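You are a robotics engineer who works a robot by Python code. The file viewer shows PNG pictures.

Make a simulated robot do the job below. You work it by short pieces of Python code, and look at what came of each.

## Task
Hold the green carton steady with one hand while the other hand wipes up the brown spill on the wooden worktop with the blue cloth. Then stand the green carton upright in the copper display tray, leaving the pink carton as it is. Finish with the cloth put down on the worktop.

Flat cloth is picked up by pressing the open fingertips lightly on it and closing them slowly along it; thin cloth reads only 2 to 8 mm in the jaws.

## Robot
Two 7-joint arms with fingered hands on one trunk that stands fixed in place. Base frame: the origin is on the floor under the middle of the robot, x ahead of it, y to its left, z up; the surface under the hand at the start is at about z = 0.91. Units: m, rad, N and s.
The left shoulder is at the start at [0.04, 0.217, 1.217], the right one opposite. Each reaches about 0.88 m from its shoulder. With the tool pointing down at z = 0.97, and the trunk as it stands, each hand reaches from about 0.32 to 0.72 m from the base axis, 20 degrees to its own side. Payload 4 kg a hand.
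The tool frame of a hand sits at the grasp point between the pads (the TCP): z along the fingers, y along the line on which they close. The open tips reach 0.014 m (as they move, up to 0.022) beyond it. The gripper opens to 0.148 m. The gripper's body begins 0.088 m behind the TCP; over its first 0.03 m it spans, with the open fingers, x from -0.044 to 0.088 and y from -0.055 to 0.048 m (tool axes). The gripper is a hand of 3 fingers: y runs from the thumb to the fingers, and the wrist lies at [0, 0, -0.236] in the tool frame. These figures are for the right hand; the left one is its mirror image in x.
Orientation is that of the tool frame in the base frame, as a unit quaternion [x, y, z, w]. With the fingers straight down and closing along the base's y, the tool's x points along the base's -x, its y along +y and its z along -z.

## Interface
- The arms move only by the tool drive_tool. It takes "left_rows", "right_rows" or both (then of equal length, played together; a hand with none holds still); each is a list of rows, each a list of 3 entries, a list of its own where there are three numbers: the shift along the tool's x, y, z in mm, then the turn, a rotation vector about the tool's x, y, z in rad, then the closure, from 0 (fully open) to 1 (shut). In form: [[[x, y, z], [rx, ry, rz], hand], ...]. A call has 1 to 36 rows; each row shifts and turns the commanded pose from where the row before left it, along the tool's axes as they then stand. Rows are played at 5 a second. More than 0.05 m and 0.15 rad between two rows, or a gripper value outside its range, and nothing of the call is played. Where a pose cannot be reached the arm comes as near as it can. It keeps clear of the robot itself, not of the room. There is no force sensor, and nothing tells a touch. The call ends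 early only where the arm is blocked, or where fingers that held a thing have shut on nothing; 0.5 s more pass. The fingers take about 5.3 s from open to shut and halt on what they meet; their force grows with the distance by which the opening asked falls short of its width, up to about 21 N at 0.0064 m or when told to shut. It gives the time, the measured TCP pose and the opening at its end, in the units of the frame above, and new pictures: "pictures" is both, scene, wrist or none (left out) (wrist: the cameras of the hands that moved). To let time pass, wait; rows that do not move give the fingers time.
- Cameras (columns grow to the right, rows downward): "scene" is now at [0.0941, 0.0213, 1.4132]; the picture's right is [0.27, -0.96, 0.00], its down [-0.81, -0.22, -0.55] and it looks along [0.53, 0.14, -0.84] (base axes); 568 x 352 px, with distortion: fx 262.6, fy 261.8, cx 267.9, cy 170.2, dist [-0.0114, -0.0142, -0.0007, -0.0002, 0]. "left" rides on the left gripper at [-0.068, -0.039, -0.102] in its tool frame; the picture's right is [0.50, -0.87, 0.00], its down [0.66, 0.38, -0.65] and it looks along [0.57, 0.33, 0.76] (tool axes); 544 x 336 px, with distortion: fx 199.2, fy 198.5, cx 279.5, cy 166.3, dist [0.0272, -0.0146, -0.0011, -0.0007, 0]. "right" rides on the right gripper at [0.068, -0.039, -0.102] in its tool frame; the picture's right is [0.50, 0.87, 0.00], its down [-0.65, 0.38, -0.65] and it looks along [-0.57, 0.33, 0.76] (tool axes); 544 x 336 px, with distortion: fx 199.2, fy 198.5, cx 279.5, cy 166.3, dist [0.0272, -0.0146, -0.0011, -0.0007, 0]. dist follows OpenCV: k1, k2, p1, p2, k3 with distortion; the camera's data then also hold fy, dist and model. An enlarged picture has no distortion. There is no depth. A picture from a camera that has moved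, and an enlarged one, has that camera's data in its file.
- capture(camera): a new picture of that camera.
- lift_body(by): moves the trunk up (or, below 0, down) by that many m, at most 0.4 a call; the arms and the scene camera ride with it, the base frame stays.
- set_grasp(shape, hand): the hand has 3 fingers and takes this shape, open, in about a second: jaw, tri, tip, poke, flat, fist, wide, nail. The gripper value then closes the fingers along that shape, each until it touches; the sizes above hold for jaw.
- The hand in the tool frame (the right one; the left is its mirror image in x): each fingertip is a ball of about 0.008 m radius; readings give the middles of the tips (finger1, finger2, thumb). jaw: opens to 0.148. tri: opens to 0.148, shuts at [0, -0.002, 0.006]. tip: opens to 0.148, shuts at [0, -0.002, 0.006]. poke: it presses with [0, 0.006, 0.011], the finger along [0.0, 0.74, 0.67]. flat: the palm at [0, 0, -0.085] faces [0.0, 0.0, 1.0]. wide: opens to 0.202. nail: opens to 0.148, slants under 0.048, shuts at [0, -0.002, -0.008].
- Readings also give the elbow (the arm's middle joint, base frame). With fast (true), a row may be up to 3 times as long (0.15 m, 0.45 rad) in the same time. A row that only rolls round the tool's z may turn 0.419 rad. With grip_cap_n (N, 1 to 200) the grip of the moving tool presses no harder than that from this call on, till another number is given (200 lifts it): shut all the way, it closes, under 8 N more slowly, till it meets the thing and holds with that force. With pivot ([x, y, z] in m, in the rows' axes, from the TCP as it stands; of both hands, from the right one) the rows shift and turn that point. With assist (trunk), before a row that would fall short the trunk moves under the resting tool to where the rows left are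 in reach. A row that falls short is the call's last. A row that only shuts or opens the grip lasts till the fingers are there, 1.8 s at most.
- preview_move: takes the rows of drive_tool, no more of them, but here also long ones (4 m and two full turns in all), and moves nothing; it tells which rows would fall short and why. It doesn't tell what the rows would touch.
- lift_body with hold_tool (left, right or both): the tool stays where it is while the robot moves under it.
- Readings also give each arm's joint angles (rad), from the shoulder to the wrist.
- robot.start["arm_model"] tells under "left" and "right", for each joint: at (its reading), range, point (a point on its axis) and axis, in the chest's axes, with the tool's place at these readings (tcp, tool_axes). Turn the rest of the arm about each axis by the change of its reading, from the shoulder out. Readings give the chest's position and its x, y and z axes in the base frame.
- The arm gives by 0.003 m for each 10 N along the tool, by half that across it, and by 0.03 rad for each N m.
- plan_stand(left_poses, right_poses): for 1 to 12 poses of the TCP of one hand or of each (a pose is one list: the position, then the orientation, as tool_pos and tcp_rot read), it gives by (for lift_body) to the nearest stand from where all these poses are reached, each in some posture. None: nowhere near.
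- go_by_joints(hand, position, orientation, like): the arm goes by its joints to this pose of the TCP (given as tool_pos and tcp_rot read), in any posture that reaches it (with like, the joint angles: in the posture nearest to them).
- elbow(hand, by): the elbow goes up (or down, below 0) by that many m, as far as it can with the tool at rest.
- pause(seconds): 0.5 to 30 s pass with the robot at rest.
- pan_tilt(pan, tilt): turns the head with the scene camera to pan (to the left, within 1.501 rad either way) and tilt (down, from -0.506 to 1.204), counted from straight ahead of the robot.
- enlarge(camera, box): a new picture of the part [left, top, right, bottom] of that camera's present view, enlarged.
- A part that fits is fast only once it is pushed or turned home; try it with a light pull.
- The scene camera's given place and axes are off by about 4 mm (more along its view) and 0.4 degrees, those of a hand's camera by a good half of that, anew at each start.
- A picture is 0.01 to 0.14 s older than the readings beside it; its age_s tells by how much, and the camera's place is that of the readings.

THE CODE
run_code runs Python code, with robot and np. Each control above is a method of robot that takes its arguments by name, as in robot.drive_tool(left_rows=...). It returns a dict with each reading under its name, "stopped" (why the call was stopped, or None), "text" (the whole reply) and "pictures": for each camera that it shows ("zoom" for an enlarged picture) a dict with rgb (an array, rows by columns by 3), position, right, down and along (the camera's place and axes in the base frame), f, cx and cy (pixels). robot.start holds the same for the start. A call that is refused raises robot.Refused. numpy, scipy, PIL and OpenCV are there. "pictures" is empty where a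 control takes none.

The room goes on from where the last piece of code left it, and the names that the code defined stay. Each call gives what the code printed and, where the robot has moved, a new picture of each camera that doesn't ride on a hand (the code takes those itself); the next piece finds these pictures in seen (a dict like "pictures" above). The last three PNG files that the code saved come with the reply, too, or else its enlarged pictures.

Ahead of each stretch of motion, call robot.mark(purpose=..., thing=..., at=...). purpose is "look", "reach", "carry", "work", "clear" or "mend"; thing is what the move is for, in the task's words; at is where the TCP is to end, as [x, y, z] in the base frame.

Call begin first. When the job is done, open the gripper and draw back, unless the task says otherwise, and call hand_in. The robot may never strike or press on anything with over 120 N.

Request:
begin()

```text
The code runs in /workdir/runs/start0.
time_s: 0.0
left_tool_pos: [0.3846, 0.3972, 1.1093]
left_tcp_rot: [0.0, 1.0, -0.001, -0.001]
left_finger_gap: 0.1479
left_shape: jaw
left_fingertips: [[-0.0712, 0.0408, 0.0057], [0.071, 0.0408, 0.006], [-0.0002, -0.0817, 0.0055]]
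left_joint angles: [1.676, 1.257, -1.241, 1.993, -2.367, 2.534, -1.799]
left_elbow: [0.1764, 0.5549, 1.2412]
right_tool_pos: [0.3839, -0.0111, 1.1367]
right_tcp_rot: [0.0, 1.0, 0.0, -0.002]
right_finger_gap: 0.1482
right_shape: jaw
right_fingertips: [[0.0713, 0.0402, 0.0065], [-0.071, 0.0409, 0.0058], [-0.0002, -0.0822, 0.0061]]
right_joint angles: [1.904, 0.286, -1.445, 1.92, -1.88, 2.04, 2.559]
right_elbow: [0.3775, -0.2937, 1.3374]
trunk travel left (down, up): [-0.387, 0.118]
chest position: [0.0045, 0.003, 1.217]
chest axes: [[1.0, 0.0, -0.004], [0.0, 1.0, -0.0017], [0.004, 0.0017, 1.0]]
head pan, tilt: [0.269, 0.988]
at 0 s; pictures: scene
```

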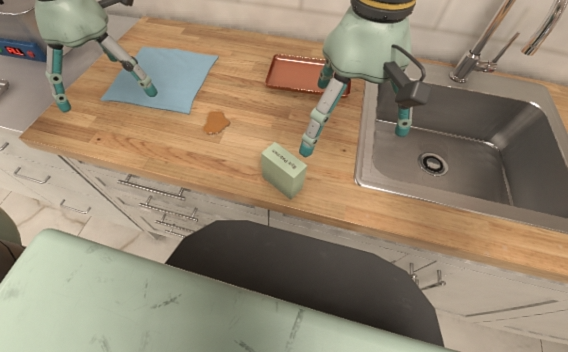

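```python
from PIL import Image
import json
print(robot.start.keys())
print(robot.start['text'])
print(robot.start['arm_model'])
def save(p,name,scale=2):
    im=Image.fromarray(p['rgb']); im=im.resize((im.width*scale,im.height*scale),Image.LANCZOS); im.save(name)
P={}
for c in ['scene','left','right']:
    r=robot.capture(camera=c)
    p=r['pictures'][c]; P[c]=p
    print(c,{k:v for k,v in p.items() if k!='rgb'})
    save(p,c+'0.png')
```

```text
dict_keys(['stopped', 'text', 'time_s', 'left_tool_pos', 'left_tcp_rot', 'left_finger_gap', 'left_shape', 'left_fingertips', 'left_joint angles', 'left_elbow', 'right_tool_pos', 'right_tcp_rot', 'right_finger_gap', 'right_shape', 'right_fingertips', 'right_joint angles', 'right_elbow', 'trunk travel left (down, up)', 'chest position', 'chest axes', 'head pan, tilt', 'pictures', 'arm_model'])
time_s: 0.0
left_tool_pos: [0.3846, 0.3972, 1.1093]
left_tcp_rot: [0.0, 1.0, -0.001, -0.001]
left_finger_gap: 0.1479
left_shape: jaw
left_fingertips: [[-0.0712, 0.0408, 0.0057], [0.071, 0.0408, 0.006], [-0.0002, -0.0817, 0.0055]]
left_joint angles: [1.676, 1.257, -1.241, 1.993, -2.367, 2.534, -1.799]
left_elbow: [0.1764, 0.5549, 1.2412]
right_tool_pos: [0.3839, -0.0111, 1.1367]
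right_tcp_rot: [0.0, 1.0, 0.0, -0.002]
right_finger_gap: 0.1482
right_shape: jaw
right_fingertips: [[0.0713, 0.0402, 0.0065], [-0.071, 0.0409, 0.0058], [-0.0002, -0.0822, 0.0061]]
right_joint angles: [1.904, 0.286, -1.445, 1.92, -1.88, 2.04, 2.559]
right_elbow: [0.3775, -0.2937, 1.3374]
trunk travel left (down, up): [-0.387, 0.118]
chest position: [0.0045, 0.003, 1.217]
chest axes: [[1.0, 0.0, -0.004], [0.0, 1.0, -0.0017], [0.004, 0.0017, 1.0]]
head pan, tilt: [0.269, 0.988]
{'left': {'at': [1.67604, 1.25751, -1.24093, 1.99317, -2.36684, 2.53335, -1.79926], 'range': [[-1.15192, 2.96706], [-0.40143, 2.56563], [-2.56563, 2.56563], [0.03491, 2.51327], [-2.86234, 2.86234], [-2.86234, 2.86234], [-3.00197, 3.00197]], 'point': [[0.0352, 0.1444, 0.0012], [0.0352, 0.2145, 0.0013], [0.0688, 0.3187, 0.0052], [0.1729, 0.5532, 0.0268], [0.2504, 0.5173, 0.0657], [0.3748, 0.3932, 0.1352], [0.3751, 0.3933, 0.0802]], 'axis': [[0.0, -1.0, -0.0017], [-0.1089, -0.0017, 0.9941], [-0.3064, -0.9512, -0.0352], [0.4094, -0.0983, -0.907], [-0.6582, 0.6566, -0.3683], [-0.1998, 0.8423, 0.5007], [-0.0068, -0.0022, 1.0]], 'slides': [False, False, False, False, False, False, False], 'tcp': [0.3764, 0.3938, -0.1005], 'tool_axes': [[-1.0, -0.0003, -0.0068], [-0.0003, 1.0, 0.0022], [0.0068, 0.0022, -1.0]]}, 'right': {'at': [1.9045, 0.28571, -1.44426, 1.92056, -1.87955, 2.04081, 2.55883], 'range': [[-1.15192, 2.96706], [-0.40143, 2.56563], [-2.56563, 2.56563], [0.03491, 2.51327], [-2.86234, 2.86234], [-2.86234, 2.86234], [-3.00197, 3.00197]], 'point': [[0.0352, -0.1485, 0.0007], [0.0352, -0.2186, 0.0006], [0.1344, -0.2495, 0.0354], [0.3725, -0.2931, 0.1229], [0.3913, -0.2032, 0.1422], [0.3721, -0.0161, 0.1595], [0.3725, -0.016, 0.1045]], 'axis': [[0.0, -1.0, -0.0017], [0.3313, 0.0016, -0.9435], [0.9053, -0.2823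, 0.3174], [-0.3622, -0.1226, 0.924], [-0.1016, 0.9906, 0.0916], [-0.7199, 0.4776, -0.5036], [0.0066, 0.0028, -1.0]], 'slides': [False, False, False, False, False, False, False], 'tcp': [0.3737, -0.0155, -0.0761], 'tool_axes': [[-1.0, -0.0004, -0.0066], [-0.0004, 1.0, 0.0028], [0.0066, 0.0028, -1.0]]}}
scene {'position': array([0.0941, 0.0213, 1.4132]), 'right': array([ 2.658e-01, -9.640e-01,  6.000e-04]), 'down': array([-0.8067, -0.2227, -0.5474]), 'along': array([ 0.5278,  0.145 , -0.8369]), 'f': 262.6, 'cx': 267.9, 'cy': 170.2, 'fy': 261.8, 'dist': array([-0.0114, -0.0142, -0.0007, -0.0002,  0.    ]), 'model': 'radial', 'age_s': 0.017}
left {'position': array([0.4529, 0.3583, 1.2122]), 'right': array([-0.4995, -0.8663,  0.0016]), 'down': array([-0.6543,  0.3786,  0.6547]), 'along': array([-0.5677,  0.326 , -0.7559]), 'f': 199.2, 'cx': 279.5, 'cy': 166.3, 'fy': 198.5, 'dist': array([ 0.0272, -0.0146, -0.0011, -0.0007,  0.    ]), 'model': 'radial', 'age_s': 0.032}
right {'position': array([ 0.3153, -0.0501,  1.2385]), 'right': array([-5.015e-01,  8.652e-01,  4.000e-04]), 'down': array([0.6551, 0.3795, 0.6535]), 'along': array([ 0.5652,  0.3279, -0.757 ]), 'f': 199.2, 'cx': 279.5, 'cy': 166.3, 'fy': 198.5, 'dist': array([ 0.0272, -0.0146, -0.0011, -0.0007,  0.    ]), 'model': 'radial', 'age_s': 0.03}
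at 0 s; pictures: scene0.png, left0.png, right0.png
```

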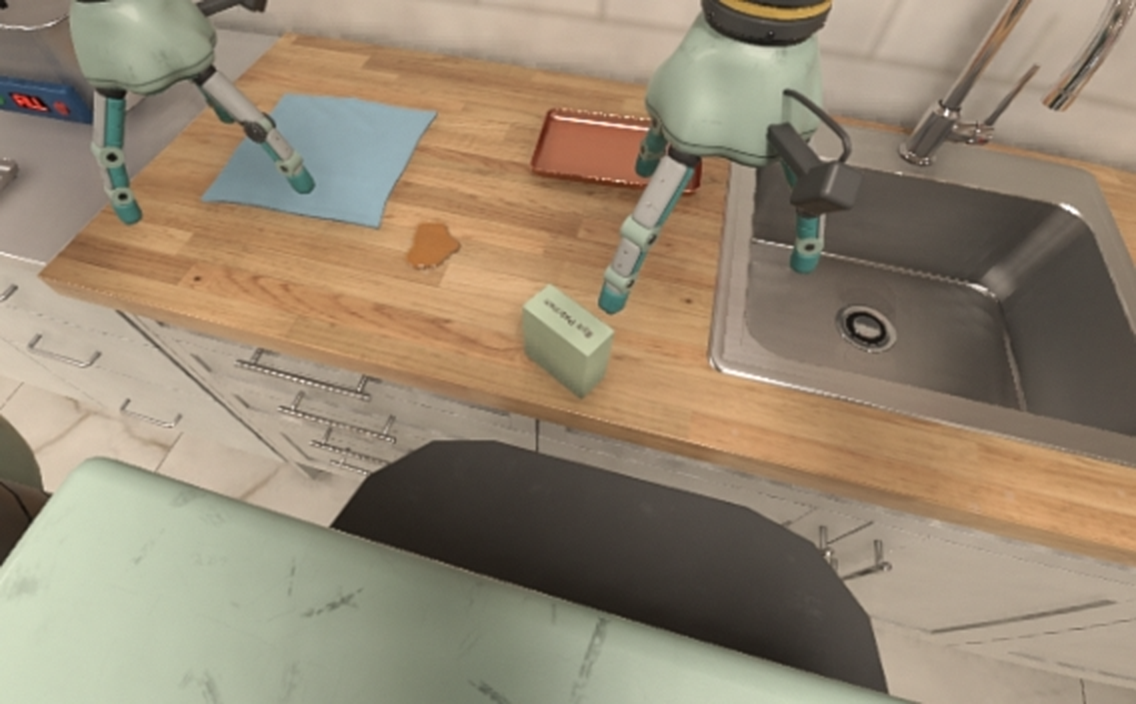

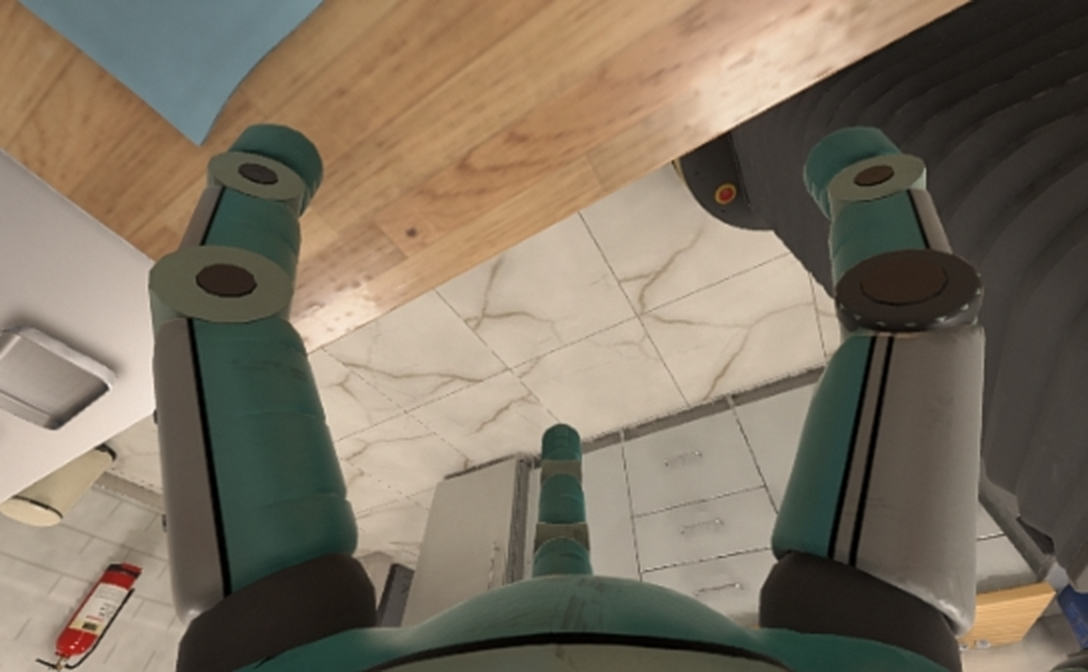

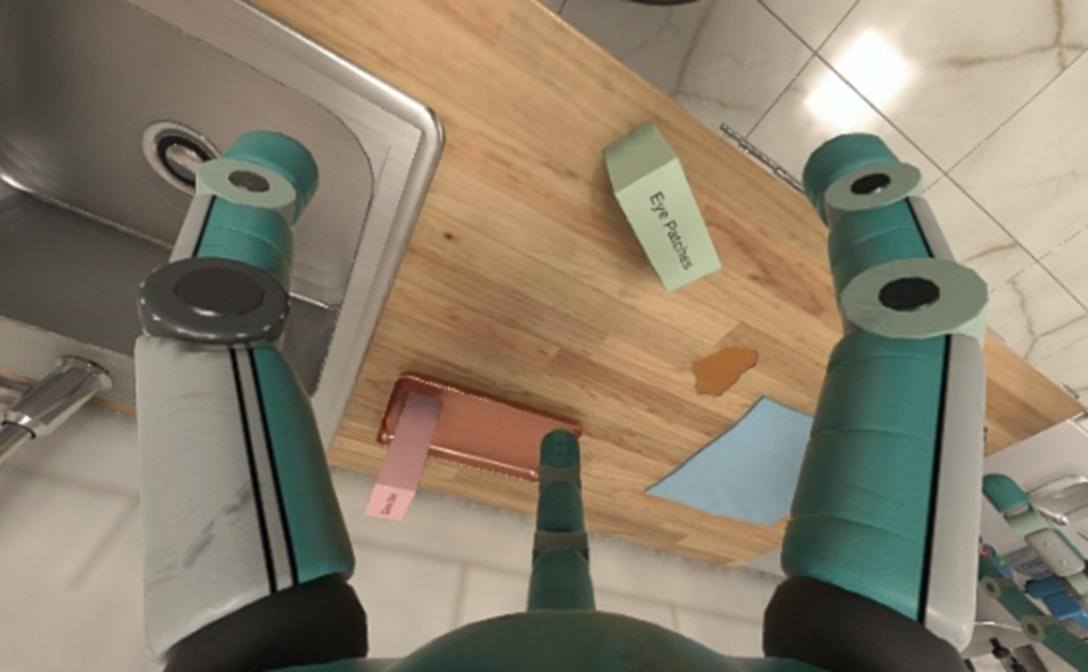

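```python
Z={}
def zoom(cam,box,name,scale=1):
    r=robot.enlarge(camera=cam,box=box); p=r['pictures']['zoom']; Z[name]=p
    print(name,p['rgb'].shape,{k:(np.round(v,4) if not isinstance(v,str) else v) for k,v in p.items() if k!='rgb'})
    save(p,name+'.png',scale); return p
zoom('scene',[240,130,330,205],'sg',2)
zoom('right',[280,50,390,155],'rg',2)
zoom('right',[170,175,300,270],'rt',2)
```

```text
sg (351, 568, 3) {'position': array([0.0941, 0.0213, 1.4132]), 'right': array([ 2.658e-01, -9.640e-01,  6.000e-04]), 'down': array([-0.8067, -0.2227, -0.5474]), 'along': array([ 0.5278,  0.145 , -0.8369]), 'f': np.float64(1225.4), 'cx': np.float64(204.0), 'cy': np.float64(188.0), 'age_s': np.float64(0.017)}
rg (333, 544, 3) {'position': array([ 0.3153, -0.0501,  1.2385]), 'right': array([-5.015e-01,  8.652e-01,  4.000e-04]), 'down': array([0.6551, 0.3795, 0.6535]), 'along': array([ 0.5652,  0.3279, -0.757 ]), 'f': np.float64(635.0), 'cx': np.float64(96.0), 'cy': np.float64(368.5), 'age_s': np.float64(0.03)}
rt (333, 544, 3) {'position': array([ 0.3153, -0.0501,  1.2385]), 'right': array([-5.015e-01,  8.652e-01,  4.000e-04]), 'down': array([0.6551, 0.3795, 0.6535]), 'along': array([ 0.5652,  0.3279, -0.757 ]), 'f': np.float64(699.0), 'cx': np.float64(426.6), 'cy': np.float64(-30.8), 'age_s': np.float64(0.03)}
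at 0 s; pictures: sg.png, rg.png, rt.png
```

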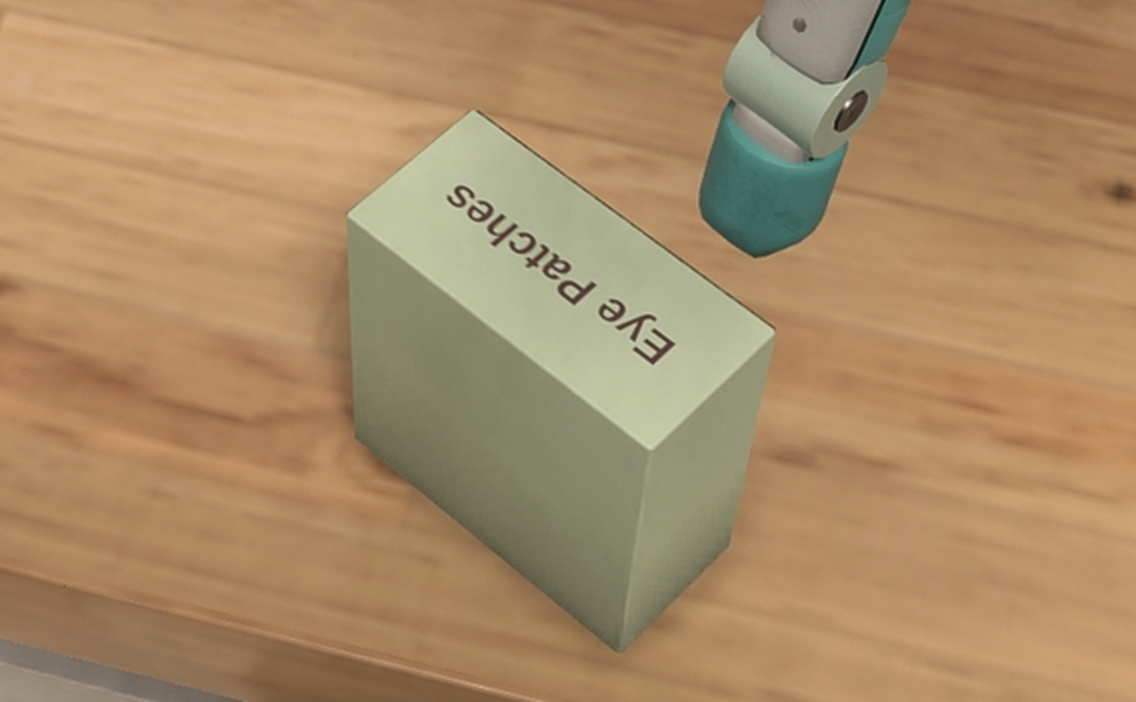

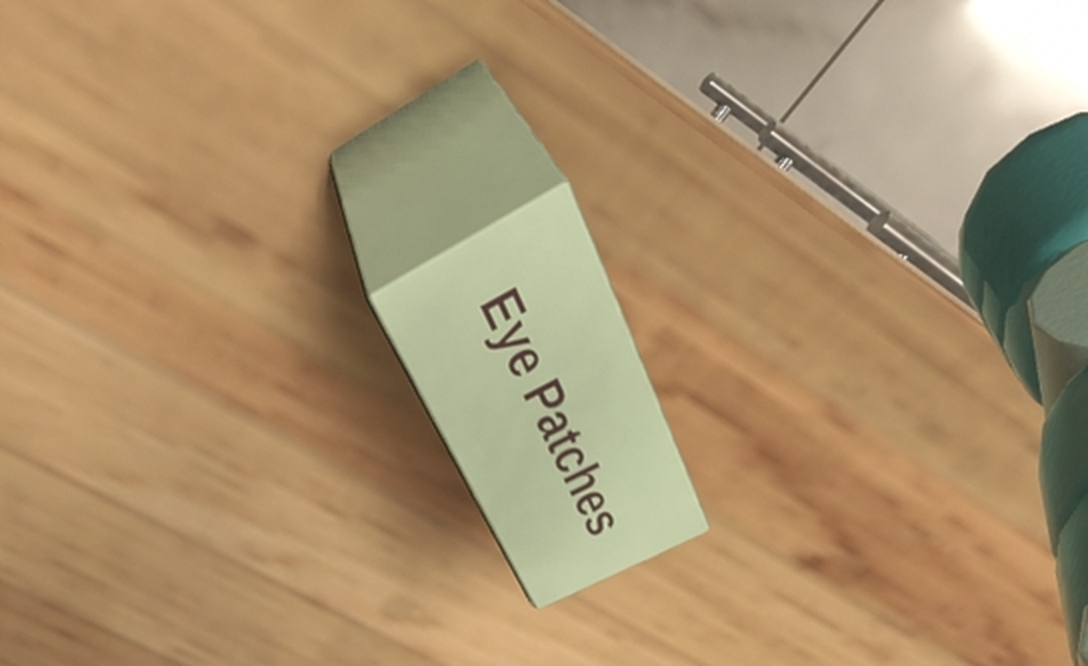

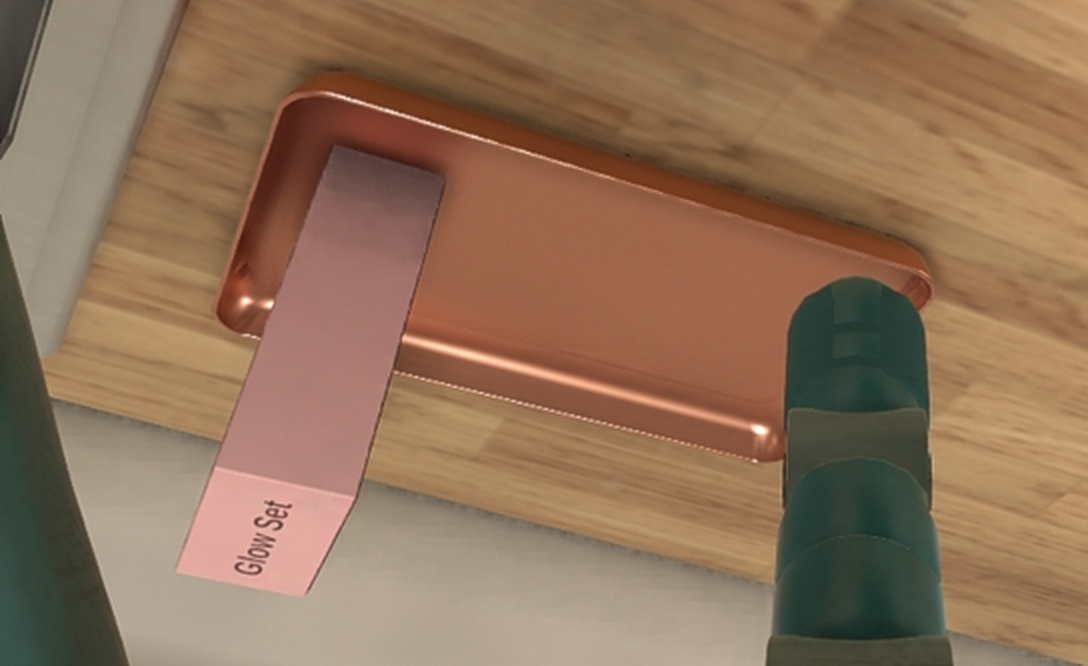

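```python
import cv2
from scipy.spatial.transform import Rotation as Rot
def ray(p,u,v,s=1):
    # u,v in pixel coords of image scaled by s
    u=(u+0.5)/s-0.5; v=(v+0.5)/s-0.5
    f=p['f']; fy=p.get('fy',f)
    if 'dist' in p:
        K=np.array([[f,0,p['cx']],[0,fy,p['cy']],[0,0,1.]])
        x,y=cv2.undistortPoints(np.array([[[u,v]]],float),K,np.array(p['dist'],float))[0,0]
    else: x,y=(u-p['cx'])/f,(v-p['cy'])/fy
    d=np.array(p['right'])*x+np.array(p['down'])*y+np.array(p['along'])
    return np.array(p['position'],float),d/np.linalg.norm(d)
def onz(p,u,v,z,s=1):
    o,d=ray(p,u,v,s); return o+d*(z-o[2])/d[2]
def tri(*rays):
    A=np.zeros((3,3));b=np.zeros(3)
    for o,d in rays:
        M=np.eye(3)-np.outer(d,d);A+=M;b+=M@o
    x=np.linalg.solve(A,b)
    return x,[float(np.linalg.norm(np.cross(x-o,d))) for o,d in rays]
def proj(p,X,s=1):
    X=np.atleast_2d(X)-np.array(p['position'])
    c=np.stack([X@np.array(p['right']),X@np.array(p['down']),X@np.array(p['along'])],1)
    f=p['f']; fy=p.get('fy',f)
    K=np.array([[f,0,p['cx']],[0,fy,p['cy']],[0,0,1.]])
    uv=cv2.projectPoints(c,np.zeros(3),np.zeros(3),K,np.array(p.get('dist',np.zeros(5)),float))[0][:,0]
    return (uv+0.5)*s-0.5
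np.set_printoptions(precision=4,suppress=True,linewidth=150)
pairs={'top near':((650,449),(568,181)),'top right':((775,329),(369,296)),'top far':((474,110),(537,607)),'top left':((347,215),(709,528)),'bot near':((620,653),(480,60)),'bot right':((730,545),(331,157))}
G={}
for k,(a,b) in pairs.items():
    x,e=tri(ray(Z['sg'],*a,2),ray(Z['rg'],*b,2)); G[k]=x; print(k,x,np.round(e,4))
zoom('scene',[90,35,240,140],'sc',2)
zoom('scene',[255,40,365,110],'st',2)
zoom('right',[315,160,420,270],'rc',2)
```

```text
top near [0.3439 0.0414 1.0107] [0.0004 0.0004]
top right [0.3775 0.0234 1.0111] [0.0005 0.0005]
top far [0.4159 0.0952 1.0106] [0.0006 0.0006]
top left [0.3826 0.1135 1.0101] [0.0006 0.0006]
bot near [0.3444 0.0413 0.924 ] [0. 0.]
bot right [0.3778 0.0235 0.9246] [0.0005 0.0005]
sc (351, 568, 3) {'position': array([0.0941, 0.0213, 1.4132]), 'right': array([ 0.2658, -0.964 ,  0.0006]), 'down': array([-0.8067, -0.2227, -0.5474]), 'along': array([ 0.5278,  0.145 , -0.8369]), 'f': np.float64(859.1), 'cx': np.float64(625.0), 'cy': np.float64(450.0), 'age_s': np.float64(0.017)}
st (351, 568, 3) {'position': array([0.0941, 0.0213, 1.4132]), 'right': array([ 0.2658, -0.964 ,  0.0006]), 'down': array([-0.8067, -0.2227, -0.5474]), 'along': array([ 0.5278,  0.145 , -0.8369]), 'f': np.float64(1299.0), 'cx': np.float64(74.2), 'cy': np.float64(649.5), 'age_s': np.float64(0.017)}
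rc (333, 544, 3) {'position': array([ 0.3153, -0.0501,  1.2385]), 'right': array([-0.5015,  0.8652,  0.0004]), 'down': array([0.6551, 0.3795, 0.6535]), 'along': array([ 0.5652,  0.3279, -0.757 ]), 'f': np.float64(603.1), 'cx': np.float64(7.4), 'cy': np.float64(19.0), 'age_s': np.float64(0.03)}
at 0 s; pictures: sc.png, st.png, rc.png
```

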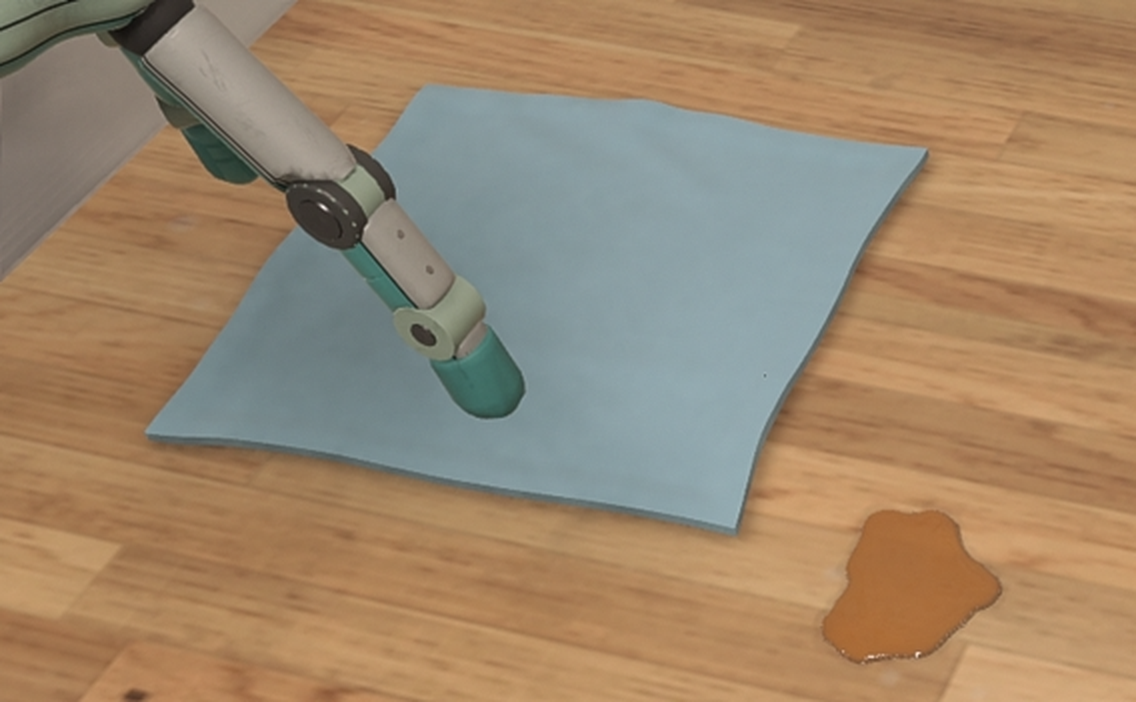

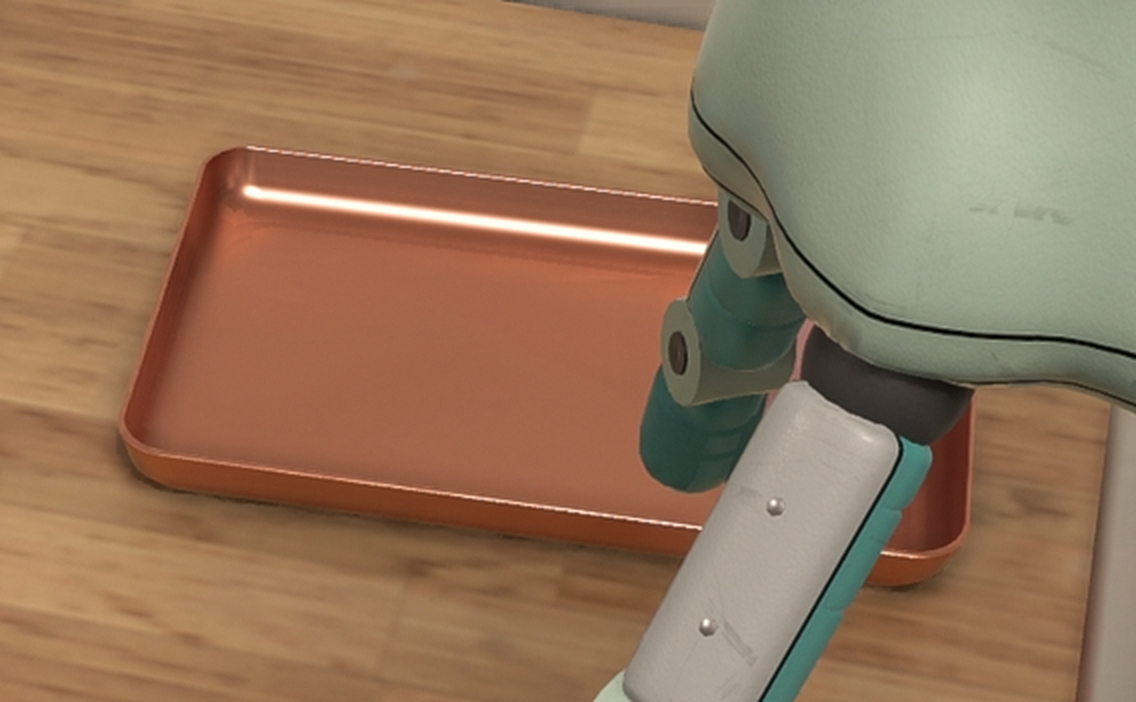

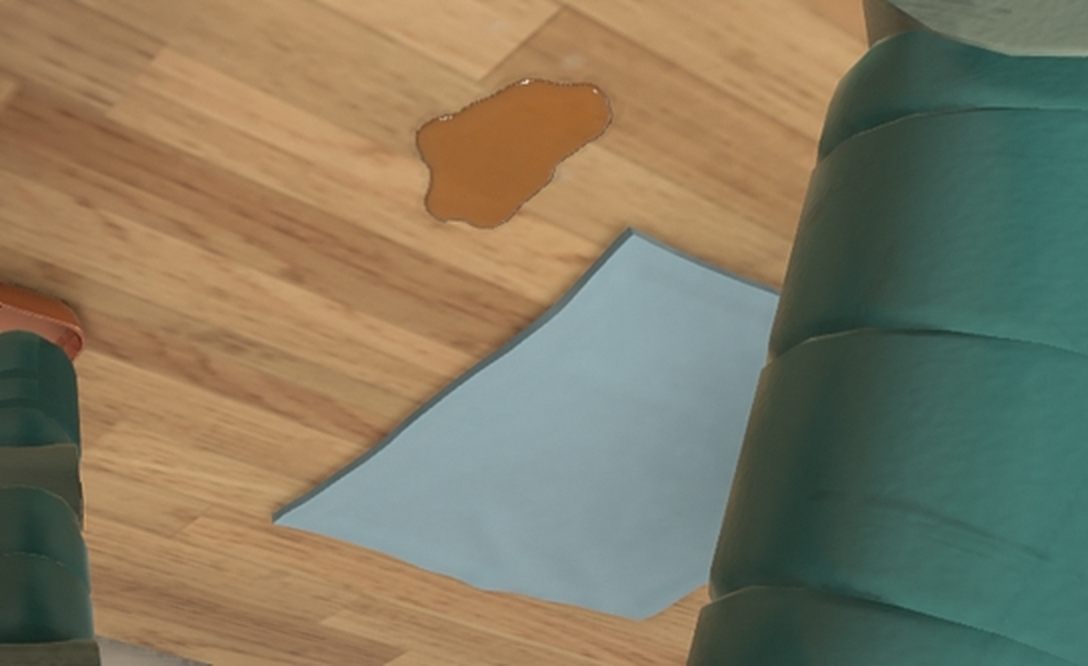

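```python
for k,(a,b) in {'cloth near right':((737,529),(632,233)),'cloth far right':((927,149),(273,520)),'cloth far left':((426,85),(640,620)),'plank corner':((968,646),(481,80)),'stain':((890,679),(573,62))}.items():
    x,e=tri(ray(Z['sc'],*a,2),ray(Z['rc'],*b,2)); print(k,x,np.round(e,4))
zoom('left',[70,40,230,140],'lc',2)
zoom('scene',[10,80,130,160],'sl',2)
zoom('scene',[20,20,200,130],'sl2',2)
```

```text
cloth near right [0.5123 0.3446 0.9297] [0.0005 0.0005]
cloth far right [0.7638 0.3634 0.9303] [0.0008 0.0008]
cloth far left [0.7469 0.6159 0.9318] [0.0001 0.0001]
plank corner [0.484  0.2387 0.9246] [0.0002 0.0002]
stain [0.462  0.2614 0.9234] [0.0002 0.0002]
lc (333, 544, 3) {'position': array([0.4529, 0.3583, 1.2122]), 'right': array([-0.4995, -0.8663,  0.0016]), 'down': array([-0.6543,  0.3786,  0.6547]), 'along': array([-0.5677,  0.326 , -0.7559]), 'f': np.float64(666.3), 'cx': np.float64(700.0), 'cy': np.float64(418.9), 'age_s': np.float64(0.032)}
sl (351, 568, 3) {'position': array([0.0941, 0.0213, 1.4132]), 'right': array([ 0.2658, -0.964 ,  0.0006]), 'down': array([-0.8067, -0.2227, -0.5474]), 'along': array([ 0.5278,  0.145 , -0.8369]), 'f': np.float64(1112.1), 'cx': np.float64(1140.4), 'cy': np.float64(394.1), 'age_s': np.float64(0.017)}
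sl2 (351, 568, 3) {'position': array([0.0941, 0.0213, 1.4132]), 'right': array([ 0.2658, -0.964 ,  0.0006]), 'down': array([-0.8067, -0.2227, -0.5474]), 'along': array([ 0.5278,  0.145 , -0.8369]), 'f': np.float64(785.9), 'cx': np.float64(771.2), 'cy': np.float64(469.8), 'age_s': np.float64(0.017)}
at 0 s; pictures: lc.png, sl.png, sl2.png
```

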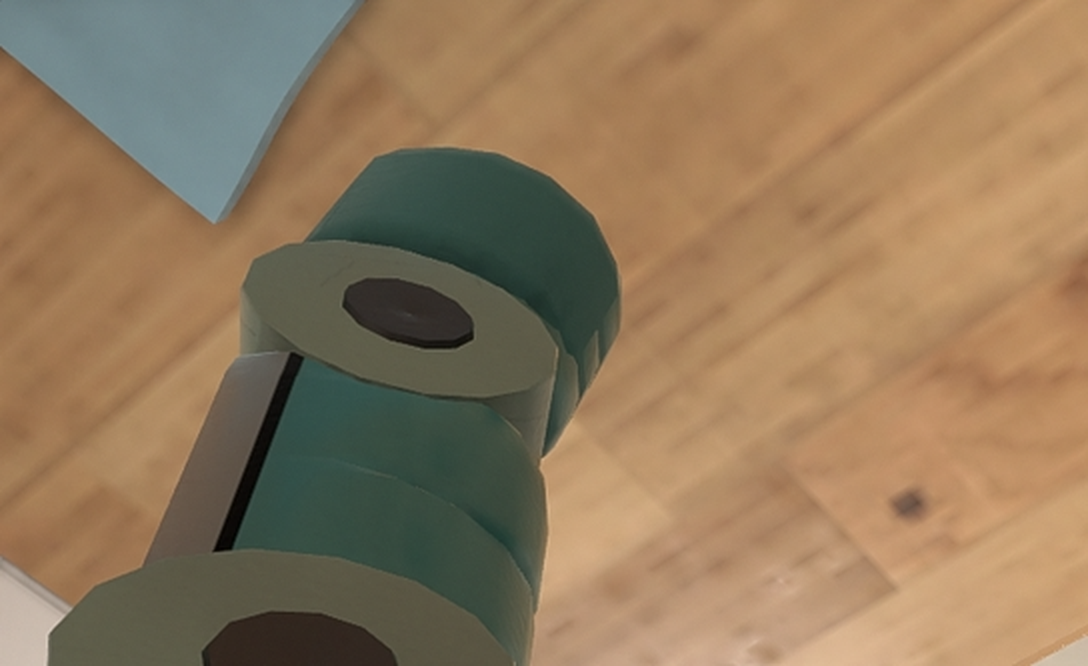

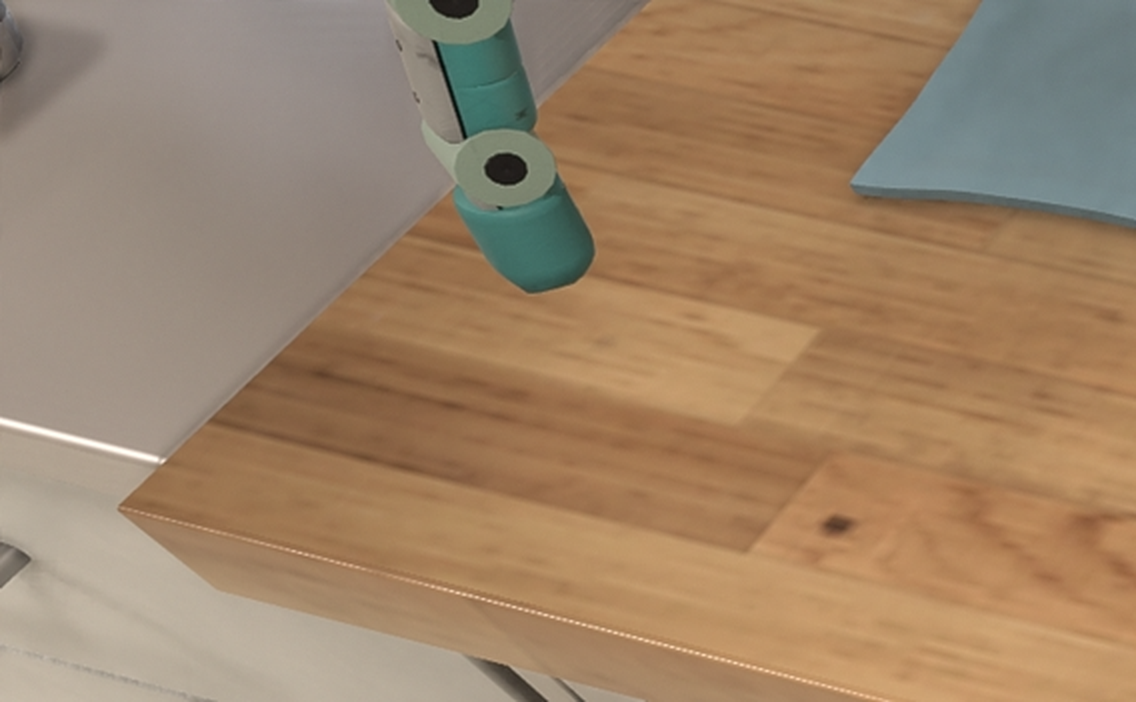

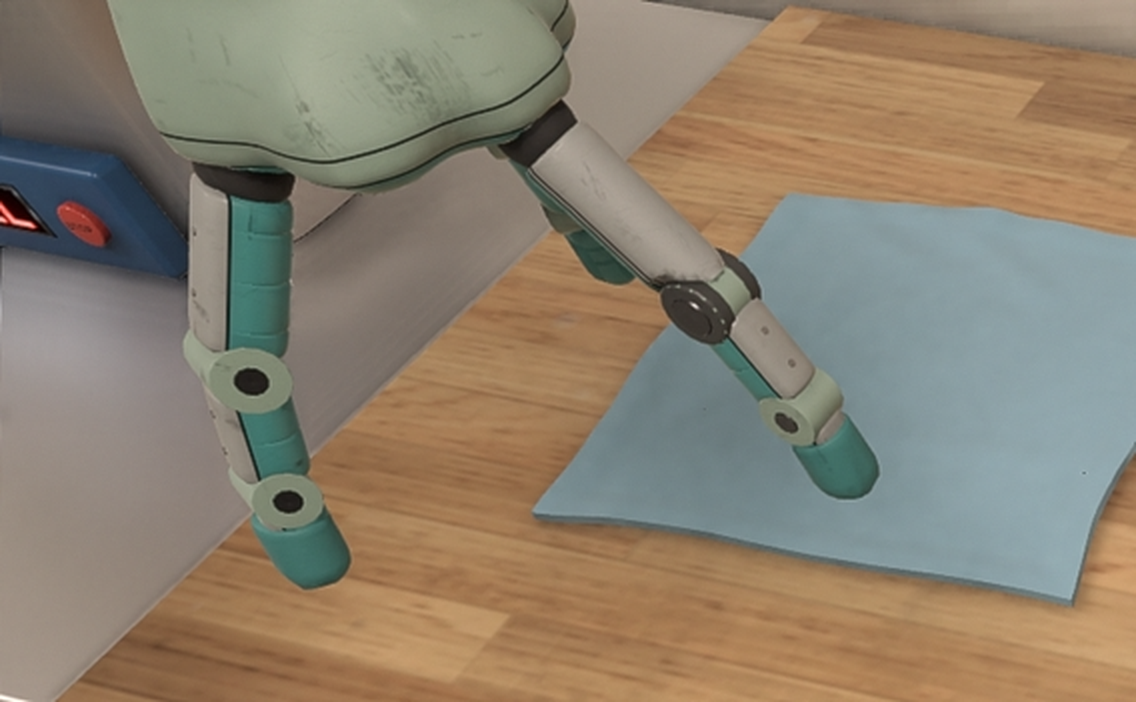

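```python
for k,(a,b) in {'cloth near left':((851,184),(216,221)),'knot':((837,524),(908,503)),'plank':((749,551),(897,590)),'plank2':((830,456),(786,464))}.items():
    x,e=tri(ray(Z['sl'],*a,2),ray(Z['lc'],*b,2)); print(k,x,np.round(e,4))
S=robot.start
def pose(r,h): return np.array(r[h+'_tool_pos']),Rot.from_quat(r[h+'_tcp_rot'])
for h in ['left','right']:
    p,R=pose(S,h); T=p+R.apply(np.array(S[h+'_fingertips']))
    print(h,T)
    for n in ['sl','sl2','sc','sg','st']: print(n,proj(Z[n],T,2).round(0).tolist())
zt=0.923
print('spill',[onz(Z['sc'],*uv,zt,2)[:2].round(3).tolist() for uv in [(872,513),(945,513),(1000,590),(925,655),(860,662),(823,628),(848,570)]])
print('tray rim', [onz(Z['st'],*uv,zt+0.018,2)[:2].round(3).tolist() for uv in [(245,147),(715,203),(205,168),(121,420),(150,450),(700,528),(920,553),(970,520),(973,400)]])
print('tray rim r', [onz(Z['rt'],*uv,zt+0.018,2)[:2].round(3).tolist() for uv in [(760,460),(395,372),(245,335),(217,305),(280,110),(320,93),(900,265),(932,290)]])
print('pink bottom',[onz(Z['rt'],*uv,zt+0.002,2).round(3).tolist() for uv in [(335,145),(445,177)]])
for h in [1.03,1.04,1.05,1.06]:
    print('pink top',[onz(Z['rt'],*uv,h,2).round(3).tolist() for uv in [(216,466),(357,497),(306,596),(176,572)]])
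print('edge',[onz(P['scene'],*uv,zt,2).round(3).tolist() for uv in [(40,275),(540,402),(1130,542),(285,35),(640,85),(712,365),(730,170)]])
```

```text
cloth near left [0.5013 0.6054 0.9267] [0.0006 0.0006]
knot [0.3834 0.5336 0.918 ] [0.0006 0.0006]
plank [0.3676 0.5517 0.9187] [0.0012 0.0012]
plank2 [0.4052 0.551  0.9184] [0.0007 0.0007]
left [[0.4558 0.438  1.1034]
 [0.3136 0.438  1.1034]
 [0.3848 0.3155 1.104 ]]
sl [[950.0, -148.0], [527.0, 277.0], [1272.0, 149.0]]
sl2 [[602.0, 278.0], [303.0, 578.0], [829.0, 488.0]]
sc [[222.0, 177.0], [-105.0, 505.0], [470.0, 407.0]]
sg [[-1059.0, -655.0], [-1524.0, -188.0], [-704.0, -328.0]]
st [[-1407.0, 206.0], [-1900.0, 702.0], [-1031.0, 553.0]]
right [[ 0.3126  0.0291  1.1305]
 [ 0.4549  0.0298  1.1306]
 [ 0.3841 -0.0933  1.1306]]
sl [[2599.0, 642.0], [2736.0, 71.0], [3399.0, 468.0]]
sl2 [[1767.0, 837.0], [1864.0, 433.0], [2333.0, 714.0]]
sc [[1496.0, 787.0], [1602.0, 346.0], [2114.0, 653.0]]
sg [[758.0, 215.0], [910.0, -415.0], [1640.0, 24.0]]
st [[520.0, 1129.0], [680.0, 461.0], [1454.0, 925.0]]
spill [[0.541, 0.301], [0.549, 0.273], [0.516, 0.238], [0.477, 0.254], [0.467, 0.276], [0.479, 0.296], [0.51, 0.298]]
tray rim [[0.806, 0.187], [0.816, 0.044], [0.792, 0.196], [0.672, 0.189], [0.662, 0.177], [0.671, 0.026], [0.677, -0.032], [0.694, -0.044], [0.744, -0.04]]
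tray rim r [[0.804, 0.188], [0.816, 0.037], [0.819, -0.02], [0.805, -0.033], [0.689, -0.042], [0.675, -0.033], [0.66, 0.169], [0.667, 0.187]]
pink bottom [[0.718, -0.02, 0.925], [0.715, 0.018, 0.925]]
pink top [[0.74, -0.019, 1.03], [0.738, 0.022, 1.03], [0.811, 0.027, 1.03], [0.815, -0.014, 1.03]]
pink top [[0.72, -0.02, 1.04], [0.717, 0.019, 1.04], [0.787, 0.024, 1.04], [0.791, -0.016, 1.04]]
pink top [[0.699, -0.022, 1.05], [0.697, 0.015, 1.05], [0.763, 0.02, 1.05], [0.767, -0.017, 1.05]]
pink top [[0.679, -0.023, 1.06], [0.677, 0.012, 1.06], [0.74, 0.016, 1.06], [0.743, -0.019, 1.06]]
edge [[0.333, 0.728, 0.923], [0.331, 0.082, 0.923], [0.333, -0.488, 0.923], [0.928, 0.729, 0.923], [0.936, 0.076, 0.923], [0.424, -0.086, 0.923], [0.758, -0.082, 0.923]]
at 0 s; pictures: none, as the robot has not moved
```

```python
from scipy.optimize import least_squares
from scipy.spatial.transform import Slerp
CAM={'sg':'scene','sc':'scene','st':'scene','sl':'scene','sl2':'scene','rg':'right','rt':'right','rc':'right','lc':'left'}
def corr(p,e):
    A=np.stack([p['right'],p['down'],p['along']],1).astype(float)
    q=dict(p); q['position']=np.array(p['position'])+A@e[:3]
    B=A@Rot.from_rotvec(e[3:]).as_matrix(); q['right'],q['down'],q['along']=B.T
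    return q
OBS={}  # name -> (kind,[(pic,u,v)])
for k,(a,b) in pairs.items(): OBS['g '+k]=('top' if 'top' in k else 'table',[('sg',*a),('rg',*b)])
for k,(a,b) in {'cloth near right':((737,529),(632,233)),'cloth far right':((927,149),(273,520)),'cloth far left':((426,85),(640,620)),'plank corner':((968,646),(481,80)),'stain':((890,679),(573,62))}.items():
    OBS[k]=('free' if 'cloth' in k else 'table',[('sc',*a),('rc',*b)])
for k,(a,b) in {'cloth near left':((851,184),(216,221)),'knot':((837,524),(908,503)),'plank':((749,551),(897,590)),'plank2':((830,456),(786,464))}.items():
    OBS[k]=('free' if 'cloth' in k else 'table',[('sl',*a),('lc',*b)])
pl,Rl=pose(S,'left');pr,Rr=pose(S,'right')
TL=pl+Rl.apply(np.array(S['left_fingertips']));TR=pr+Rr.apply(np.array(S['right_fingertips']))
KNOWN=[(TL[1],'sl',545,250,8),(TL[2],'sc',488,388,7),(TR[0],'sg',760,202,9),(TR[1],'st',692,442,9)]
def bundle(verbose=True):
    names=list(OBS); cams=['scene','left','right']
    X0=np.array([tri(*[ray(Z[n],u,v,2) for n,u,v in OBS[k][1]])[0] for k in names])
    sig=np.array([[.003,.003,.005,.005,.005,.005],[.0017,.0017,.0025,.003,.003,.003],[.0017,.0017,.0025,.003,.003,.003]])
    def res(x):
        E=dict(zip(cams,x[:18].reshape(3,6))); zt,ztop=x[18:20]; X=x[20:].reshape(-1,3)
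        C={n:corr(Z[n],E[CAM[n]]) for n in CAM}
        r=list((x[:18].reshape(3,6)/sig).ravel())
        for k,Xi in zip(names,X):
            kind,obs=OBS[k]
            for n,u,v in obs: r+=list((proj(C[n],Xi,2)[0]-[u,v])/2.0)
            if kind=='table': r.append((Xi[2]-zt)/0.0003)
            if kind=='top': r.append((Xi[2]-ztop)/0.0003)
        for Xi,n,u,v,s in KNOWN: r+=list((proj(C[n],Xi,2)[0]-[u,v])/s)
        return np.array(r)
    s=least_squares(res,np.r_[np.zeros(18),0.92,1.005,X0.ravel()],x_scale=0.001)
    cov=np.linalg.inv(s.jac.T@s.jac)
    E=dict(zip(cams,s.x[:18].reshape(3,6))); X=dict(zip(names,s.x[20:].reshape(-1,3)))
    if verbose:
        print('cost',s.cost,'zt,ztop',s.x[18:20],np.sqrt(np.diag(cov))[18:20]); print(E)
        for k in X: print(k,X[k])
    return E,X,s.x[18],s.x[19]
E,X,zt,ztop=bundle()
def Rtool(head,tilt):
    # fingers down, leaned by tilt toward azimuth head (deg); y is to the left of the heading
    return Rot.from_euler('z',head,degrees=True)*Rot.from_euler('y',-tilt,degrees=True)*Rot.from_quat([0,1,0,0])
def rows_from(p,R,poses):
    rows=[]
    for q,Q,g in poses:
        rows.append([(R.inv().apply(np.array(q)-p)*1000).tolist(),(R.inv()*Q).as_rotvec().tolist(),float(g)])
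        p,R=np.array(q),Q
    return rows
for tilt in [40,45,50]:
    Rg=Rtool(61.8,tilt); pg=np.array([0.375,0.075,0.97])
    ps=[(pg-0.07*Rg.apply([0,0,1])+[0,0,0.03],Rg,0.3),(pg,Rg,0.3),(pg+[0,0,0.07],Rg,0.3),([0.735,0.125,1.04],Rtool(4,tilt),0.3),([0.735,0.125,0.972],Rtool(4,tilt),0.3)]
    r=robot.preview_move(right_rows=rows_from(pr,Rr,ps)); print(tilt,r['text'])
ps=[([0.60,0.46,0.99],Rtool(0,0),0),([0.60,0.46,0.93],Rtool(0,0),0),([0.60,0.46,1.05],Rtool(0,0),0),([0.51,0.27,0.93],Rtool(0,0),0),([0.45,0.24,0.93],Rtool(0,0),0)]
r=robot.preview_move(left_rows=rows_from(pl,Rl,ps)); print(r)
```

```text
cost 7.838158380577935 zt,ztop [0.9141 1.0028] [0.0025 0.0021]
{'scene': array([-0.0005,  0.0032, -0.0012, -0.0004, -0.0026, -0.0015]), 'left': array([-0.    ,  0.0008,  0.001 , -0.0003,  0.0004, -0.0015]), 'right': array([-0.0004, -0.0003,  0.0007,  0.0029, -0.0013, -0.0018])}
g top near [0.3447 0.0428 1.0029]
g top right [0.3793 0.0245 1.0028]
g top far [0.4182 0.0978 1.0028]
g top left [0.3839 0.1162 1.0028]
g bot near [0.3452 0.0426 0.9141]
g bot right [0.3797 0.0245 0.914 ]
cloth near right [0.5164 0.3526 0.9198]
cloth far right [0.7752 0.3735 0.9187]
cloth far left [0.7576 0.6324 0.9198]
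plank corner [0.488  0.2447 0.9141]
stain [0.4648 0.2672 0.914 ]
cloth near left [0.5007 0.6124 0.9207]
knot [0.3807 0.5375 0.914 ]
plank [0.3647 0.5562 0.9141]
plank2 [0.4028 0.5554 0.914 ]
40 every row is in reach
right fingertips at the last pose, as now bent (base frame): [[0.68, 0.161, 0.924], [0.788, 0.168, 1.015], [0.743, 0.042, 0.969]]
45 right hand would fall short: row 1, 2 (row 1: joint 4 at its end (1 is at the shoulder); short by 0.021 m and 0.262 rad; another posture of the arm reaches the last pose; with assist the robot looks for a place from which the rows are in reach)
right fingertips at the last pose, as now bent (base frame): [[0.685, 0.161, 0.919], [0.784, 0.168, 1.02], [0.743, 0.042, 0.97]]
50 right hand would fall short: row 1, 2, 3 (row 1: joint 4 at its end (1 is at the shoulder); short by 0.032 m and 0.436 rad; another posture of the arm reaches the last pose; with assist the robot looks for a place from which the rows are in reach)
right fingertips at the last pose, as now bent (base frame): [[0.689, 0.162, 0.916], [0.78, 0.168, 1.025], [0.743, 0.042, 0.97]]
{'stopped': None, 'text': 'every row is in reach\nleft fingertips at the last pose, as now bent (base frame): [[0.521, 0.28, 0.927], [0.379, 0.28, 0.927], [0.45, 0.157, 0.927]]', 'every row is in reach': '', 'left fingertips at the last pose, as now bent (base frame)': [[0.521, 0.28, 0.927], [0.379, 0.28, 0.927], [0.45, 0.157, 0.927]], 'pictures': {}}
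at 0 s; pictures: scene
```

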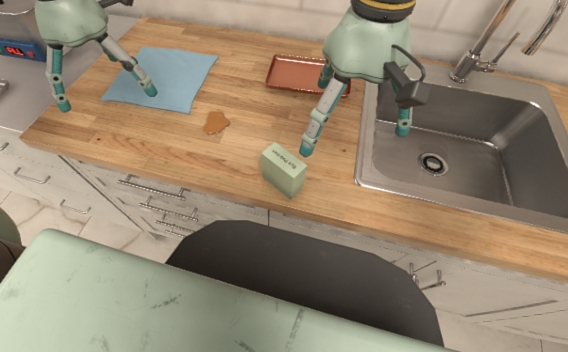

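```python
C={n:corr(Z[n],E[CAM[n]]) for n in CAM}
SP=np.array([onz(C['sc'],*uv,zt,2)[:2] for uv in [(872,513),(945,513),(1000,590),(925,655),(860,662),(823,628),(848,570)]]);print('spill',SP.round(3).tolist(),SP.mean(0))
for hz in [0.015,0.02]:
    print('tray rim', [onz(C['st'],*uv,zt+hz,2)[:2].round(3).tolist() for uv in [(245,147),(715,203),(205,168),(121,420),(150,450),(700,528),(920,553),(970,520),(973,400)]])
    print('tray rim r', [onz(C['rt'],*uv,zt+hz,2)[:2].round(3).tolist() for uv in [(760,460),(395,372),(245,335),(217,305),(280,110),(320,93),(900,265),(932,290)]])
print('pink bottom',[onz(C['rt'],*uv,zt+0.003,2).round(3).tolist() for uv in [(335,145),(445,177)]])
for h in [1.03,1.035,1.04]:
    print('pink top',[onz(C['rt'],*uv,h,2).round(3).tolist() for uv in [(216,466),(357,497),(306,596),(176,572)]])
gc=np.mean([X['g top '+k] for k in ['near','right','far','left']],0)
d=(X['g top left']-X['g top near']+X['g top far']-X['g top right'])/2; head=np.degrees(np.arctan2(d[1],d[0]));print(gc,head,np.linalg.norm(d),np.linalg.norm(X['g top near']-X['g top right']))
for tilt in [36,40,43]:
    Rg=Rtool(head,tilt); pg=np.r_[gc[:2],0.972]+0.009*Rg.apply([0,1,0])
    for (x,y,hd) in [(0.75,0.125,4),(0.74,0.12,4),(0.75,0.125,15),(0.745,0.125,25)]:
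        ps=[(pg-0.02*Rg.apply([0,0,1])+[0,0,0.07],Rg,0.3),(pg,Rg,0.3),(pg+[0,0,0.07],Rg,0.3),([x,y,1.02],Rtool(hd,tilt),0.3),([x,y,0.974],Rtool(hd,tilt),0.3)]
        r=robot.preview_move(right_rows=rows_from(pr,Rr,ps)); print(tilt,x,y,hd,r['text'].split('\n')[0])
```

```text
spill [[0.544, 0.307], [0.552, 0.279], [0.518, 0.243], [0.479, 0.259], [0.469, 0.281], [0.481, 0.302], [0.512, 0.304]] [0.5082 0.2821]
tray rim [[0.818, 0.193], [0.829, 0.047], [0.804, 0.202], [0.682, 0.194], [0.671, 0.183], [0.68, 0.028], [0.686, -0.032], [0.704, -0.044], [0.756, -0.039]]
tray rim r [[0.82, 0.195], [0.833, 0.039], [0.837, -0.02], [0.823, -0.034], [0.703, -0.042], [0.688, -0.033], [0.672, 0.175], [0.679, 0.193]]
tray rim [[0.811, 0.191], [0.821, 0.046], [0.797, 0.2], [0.676, 0.192], [0.665, 0.181], [0.674, 0.028], [0.68, -0.031], [0.697, -0.043], [0.749, -0.039]]
tray rim r [[0.811, 0.191], [0.824, 0.037], [0.829, -0.02], [0.814, -0.034], [0.696, -0.043], [0.682, -0.034], [0.666, 0.172], [0.673, 0.189]]
pink bottom [[0.726, -0.021, 0.917], [0.723, 0.018, 0.917]]
pink top [[0.738, -0.02, 1.03], [0.735, 0.021, 1.03], [0.807, 0.026, 1.03], [0.811, -0.015, 1.03]]
pink top [[0.727, -0.021, 1.035], [0.724, 0.019, 1.035], [0.795, 0.024, 1.035], [0.799, -0.016, 1.035]]
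pink top [[0.717, -0.021, 1.04], [0.714, 0.017, 1.04], [0.783, 0.022, 1.04], [0.787, -0.016, 1.04]]
[0.3815 0.0703 1.0028] 61.94262120207458 0.08310705405785286 0.03919350727048712
36 0.75 0.125 4 right hand would fall short: row 4, 5 (row 4: joint 2 at its end (1 is at the shoulder); short by 0.01 m and 0.017 rad; no clear posture reaches the last pose from here; it does with the tool turned by [0.332, -0.349, 0.227] rad about the base axes; with assist the robot looks for a place from which the rows are in reach)
36 0.74 0.12 4 every row is in reach
36 0.75 0.125 15 right hand would fall short: row 5 (row 5: joint 2 at its end (1 is at the shoulder); short by 0.012 m and 0.0 rad; no clear posture reaches the last pose from here; it does with the tool turned by [0.384, -0.279, 0.227] rad about the base axes; with assist the robot looks for a place from which the rows are in reach)
36 0.745 0.125 25 every row is in reach
40 0.75 0.125 4 every row is in reach
40 0.74 0.12 4 every row is in reach
40 0.75 0.125 15 every row is in reach
40 0.745 0.125 25 every row is in reach
43 0.75 0.125 4 every row is in reach
43 0.74 0.12 4 every row is in reach
43 0.75 0.125 15 every row is in reach
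43 0.745 0.125 25 every row is in reach
at 0 s; pictures: scene
```

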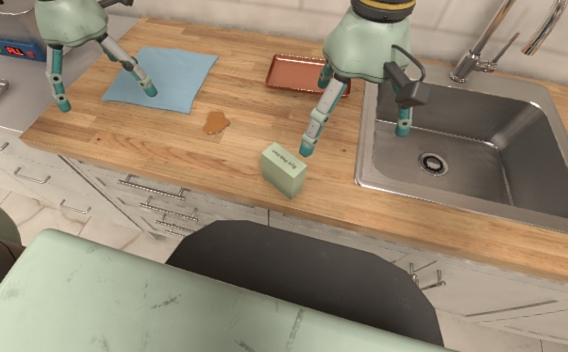

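```python
CMD={'left':[pl.copy(),Rl,0.0],'right':[pr.copy(),Rr,0.0]}
def ease(n):
    t=np.arange(1,n+1)/n; return t*t*(3-2*t)
def line(h,q,Q=None,g=None,n=10,via=None,start=None):
    p,R,g0=start or CMD[h]; Q=R if Q is None else Q; g=g0 if g is None else g
    pts=[np.array(p,float)]+[np.array(v,float) for v in (via or [])]+[np.array(q,float)]
    sl=Slerp([0,1],Rot.concatenate([R,Q])); out=[]
    for s in ease(n):
        b=pts
        while len(b)>1: b=[(1-s)*b[i]+s*b[i+1] for i in range(len(b)-1)]
        out.append((b[0],sl(min(s,1)),g0+(g-g0)*s))
    return out
LOG=[]
def show(r,h):
    p,R=pose(r,h)
    print(h,'t',r['time_s'],'stop',r['stopped'],'pos',p,'err mm',((p-CMD[h][0])*1000).round(1),'rot err',(R*CMD[h][1].inv()).as_rotvec().round(3),'gap',r[h+'_finger_gap'])
    print('  tips',r[h+'_fingertips'],'base',(p+R.apply(np.array(r[h+'_fingertips']))).round(4).tolist()); print('  q',r[h+'_joint angles'],'elbow',r[h+'_elbow'],'chest',r['chest position'])
def go(h,poses,**kw):
    rows=rows_from(CMD[h][0],CMD[h][1],poses)
    r=robot.drive_tool(**{h+'_rows':rows},**kw)
    CMD[h]=[np.array(poses[-1][0],float),poses[-1][1],poses[-1][2]]
    LOG.append(r); show(r,h)
    if r['stopped']: print(r['text'])
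    return r
def prev(h,poses):
    t=robot.preview_move(**{h+'_rows':rows_from(CMD[h][0],CMD[h][1],poses)})['text']; print(t); return t.startswith('every row')
TILT=41
Rg=Rtool(head,TILT); hd=np.array([np.cos(np.radians(head)),np.sin(np.radians(head)),0])
pg=np.r_[gc[:2],0.976]+0.009*Rg.apply([0,1,0])-0.004*hd
pre=pg+[0,0,0.08]+0.003*Rg.apply([0,1,0])
ps=line('right',pre,Rg,0.33,n=15)
if prev('right',ps+[(pg,Rg,0.33)]):
    robot.mark(purpose='reach',thing='green carton',at=pg.tolist())
    r=go('right',ps,pictures='wrist')
    save(r['pictures']['right'],'r1.png'); Z['r1']=r['pictures']['right']
    print(proj(Z['r1'],np.array([X['g top '+k] for k in ['near','right','far','left']]),2))
```

```text
every row is in reach
right fingertips at the last pose, as now bent (base frame): [[0.31, 0.045, 0.925], [0.36, 0.139, 1.019], [0.444, 0.034, 0.972]]
right t 4.4 stop None pos [0.3661 0.0711 1.0568] err mm [-2.9 -1.4  0.8] rot err [ 0.    -0.001 -0.   ] gap 0.0976
  tips [[0.0501, 0.0282, 0.0063], [-0.05, 0.0288, 0.0058], [0.0006, -0.0574, 0.0063]] base [[0.3254, 0.0547, 1.0191], [0.3602, 0.1213, 1.0852], [0.4185, 0.0473, 1.0517]]
  q [1.611, 0.393, -1.532, 2.433, -2.529, 1.408, 2.248] elbow [0.3906, -0.3276, 1.2313] chest [0.0043, 0.0028, 1.217]
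[[693.618  119.852 ]
 [568.1601  28.1551]
 [491.6883 177.9678]
 [569.3748 220.7503]]
at 4 s; pictures: scene, r1.png
```

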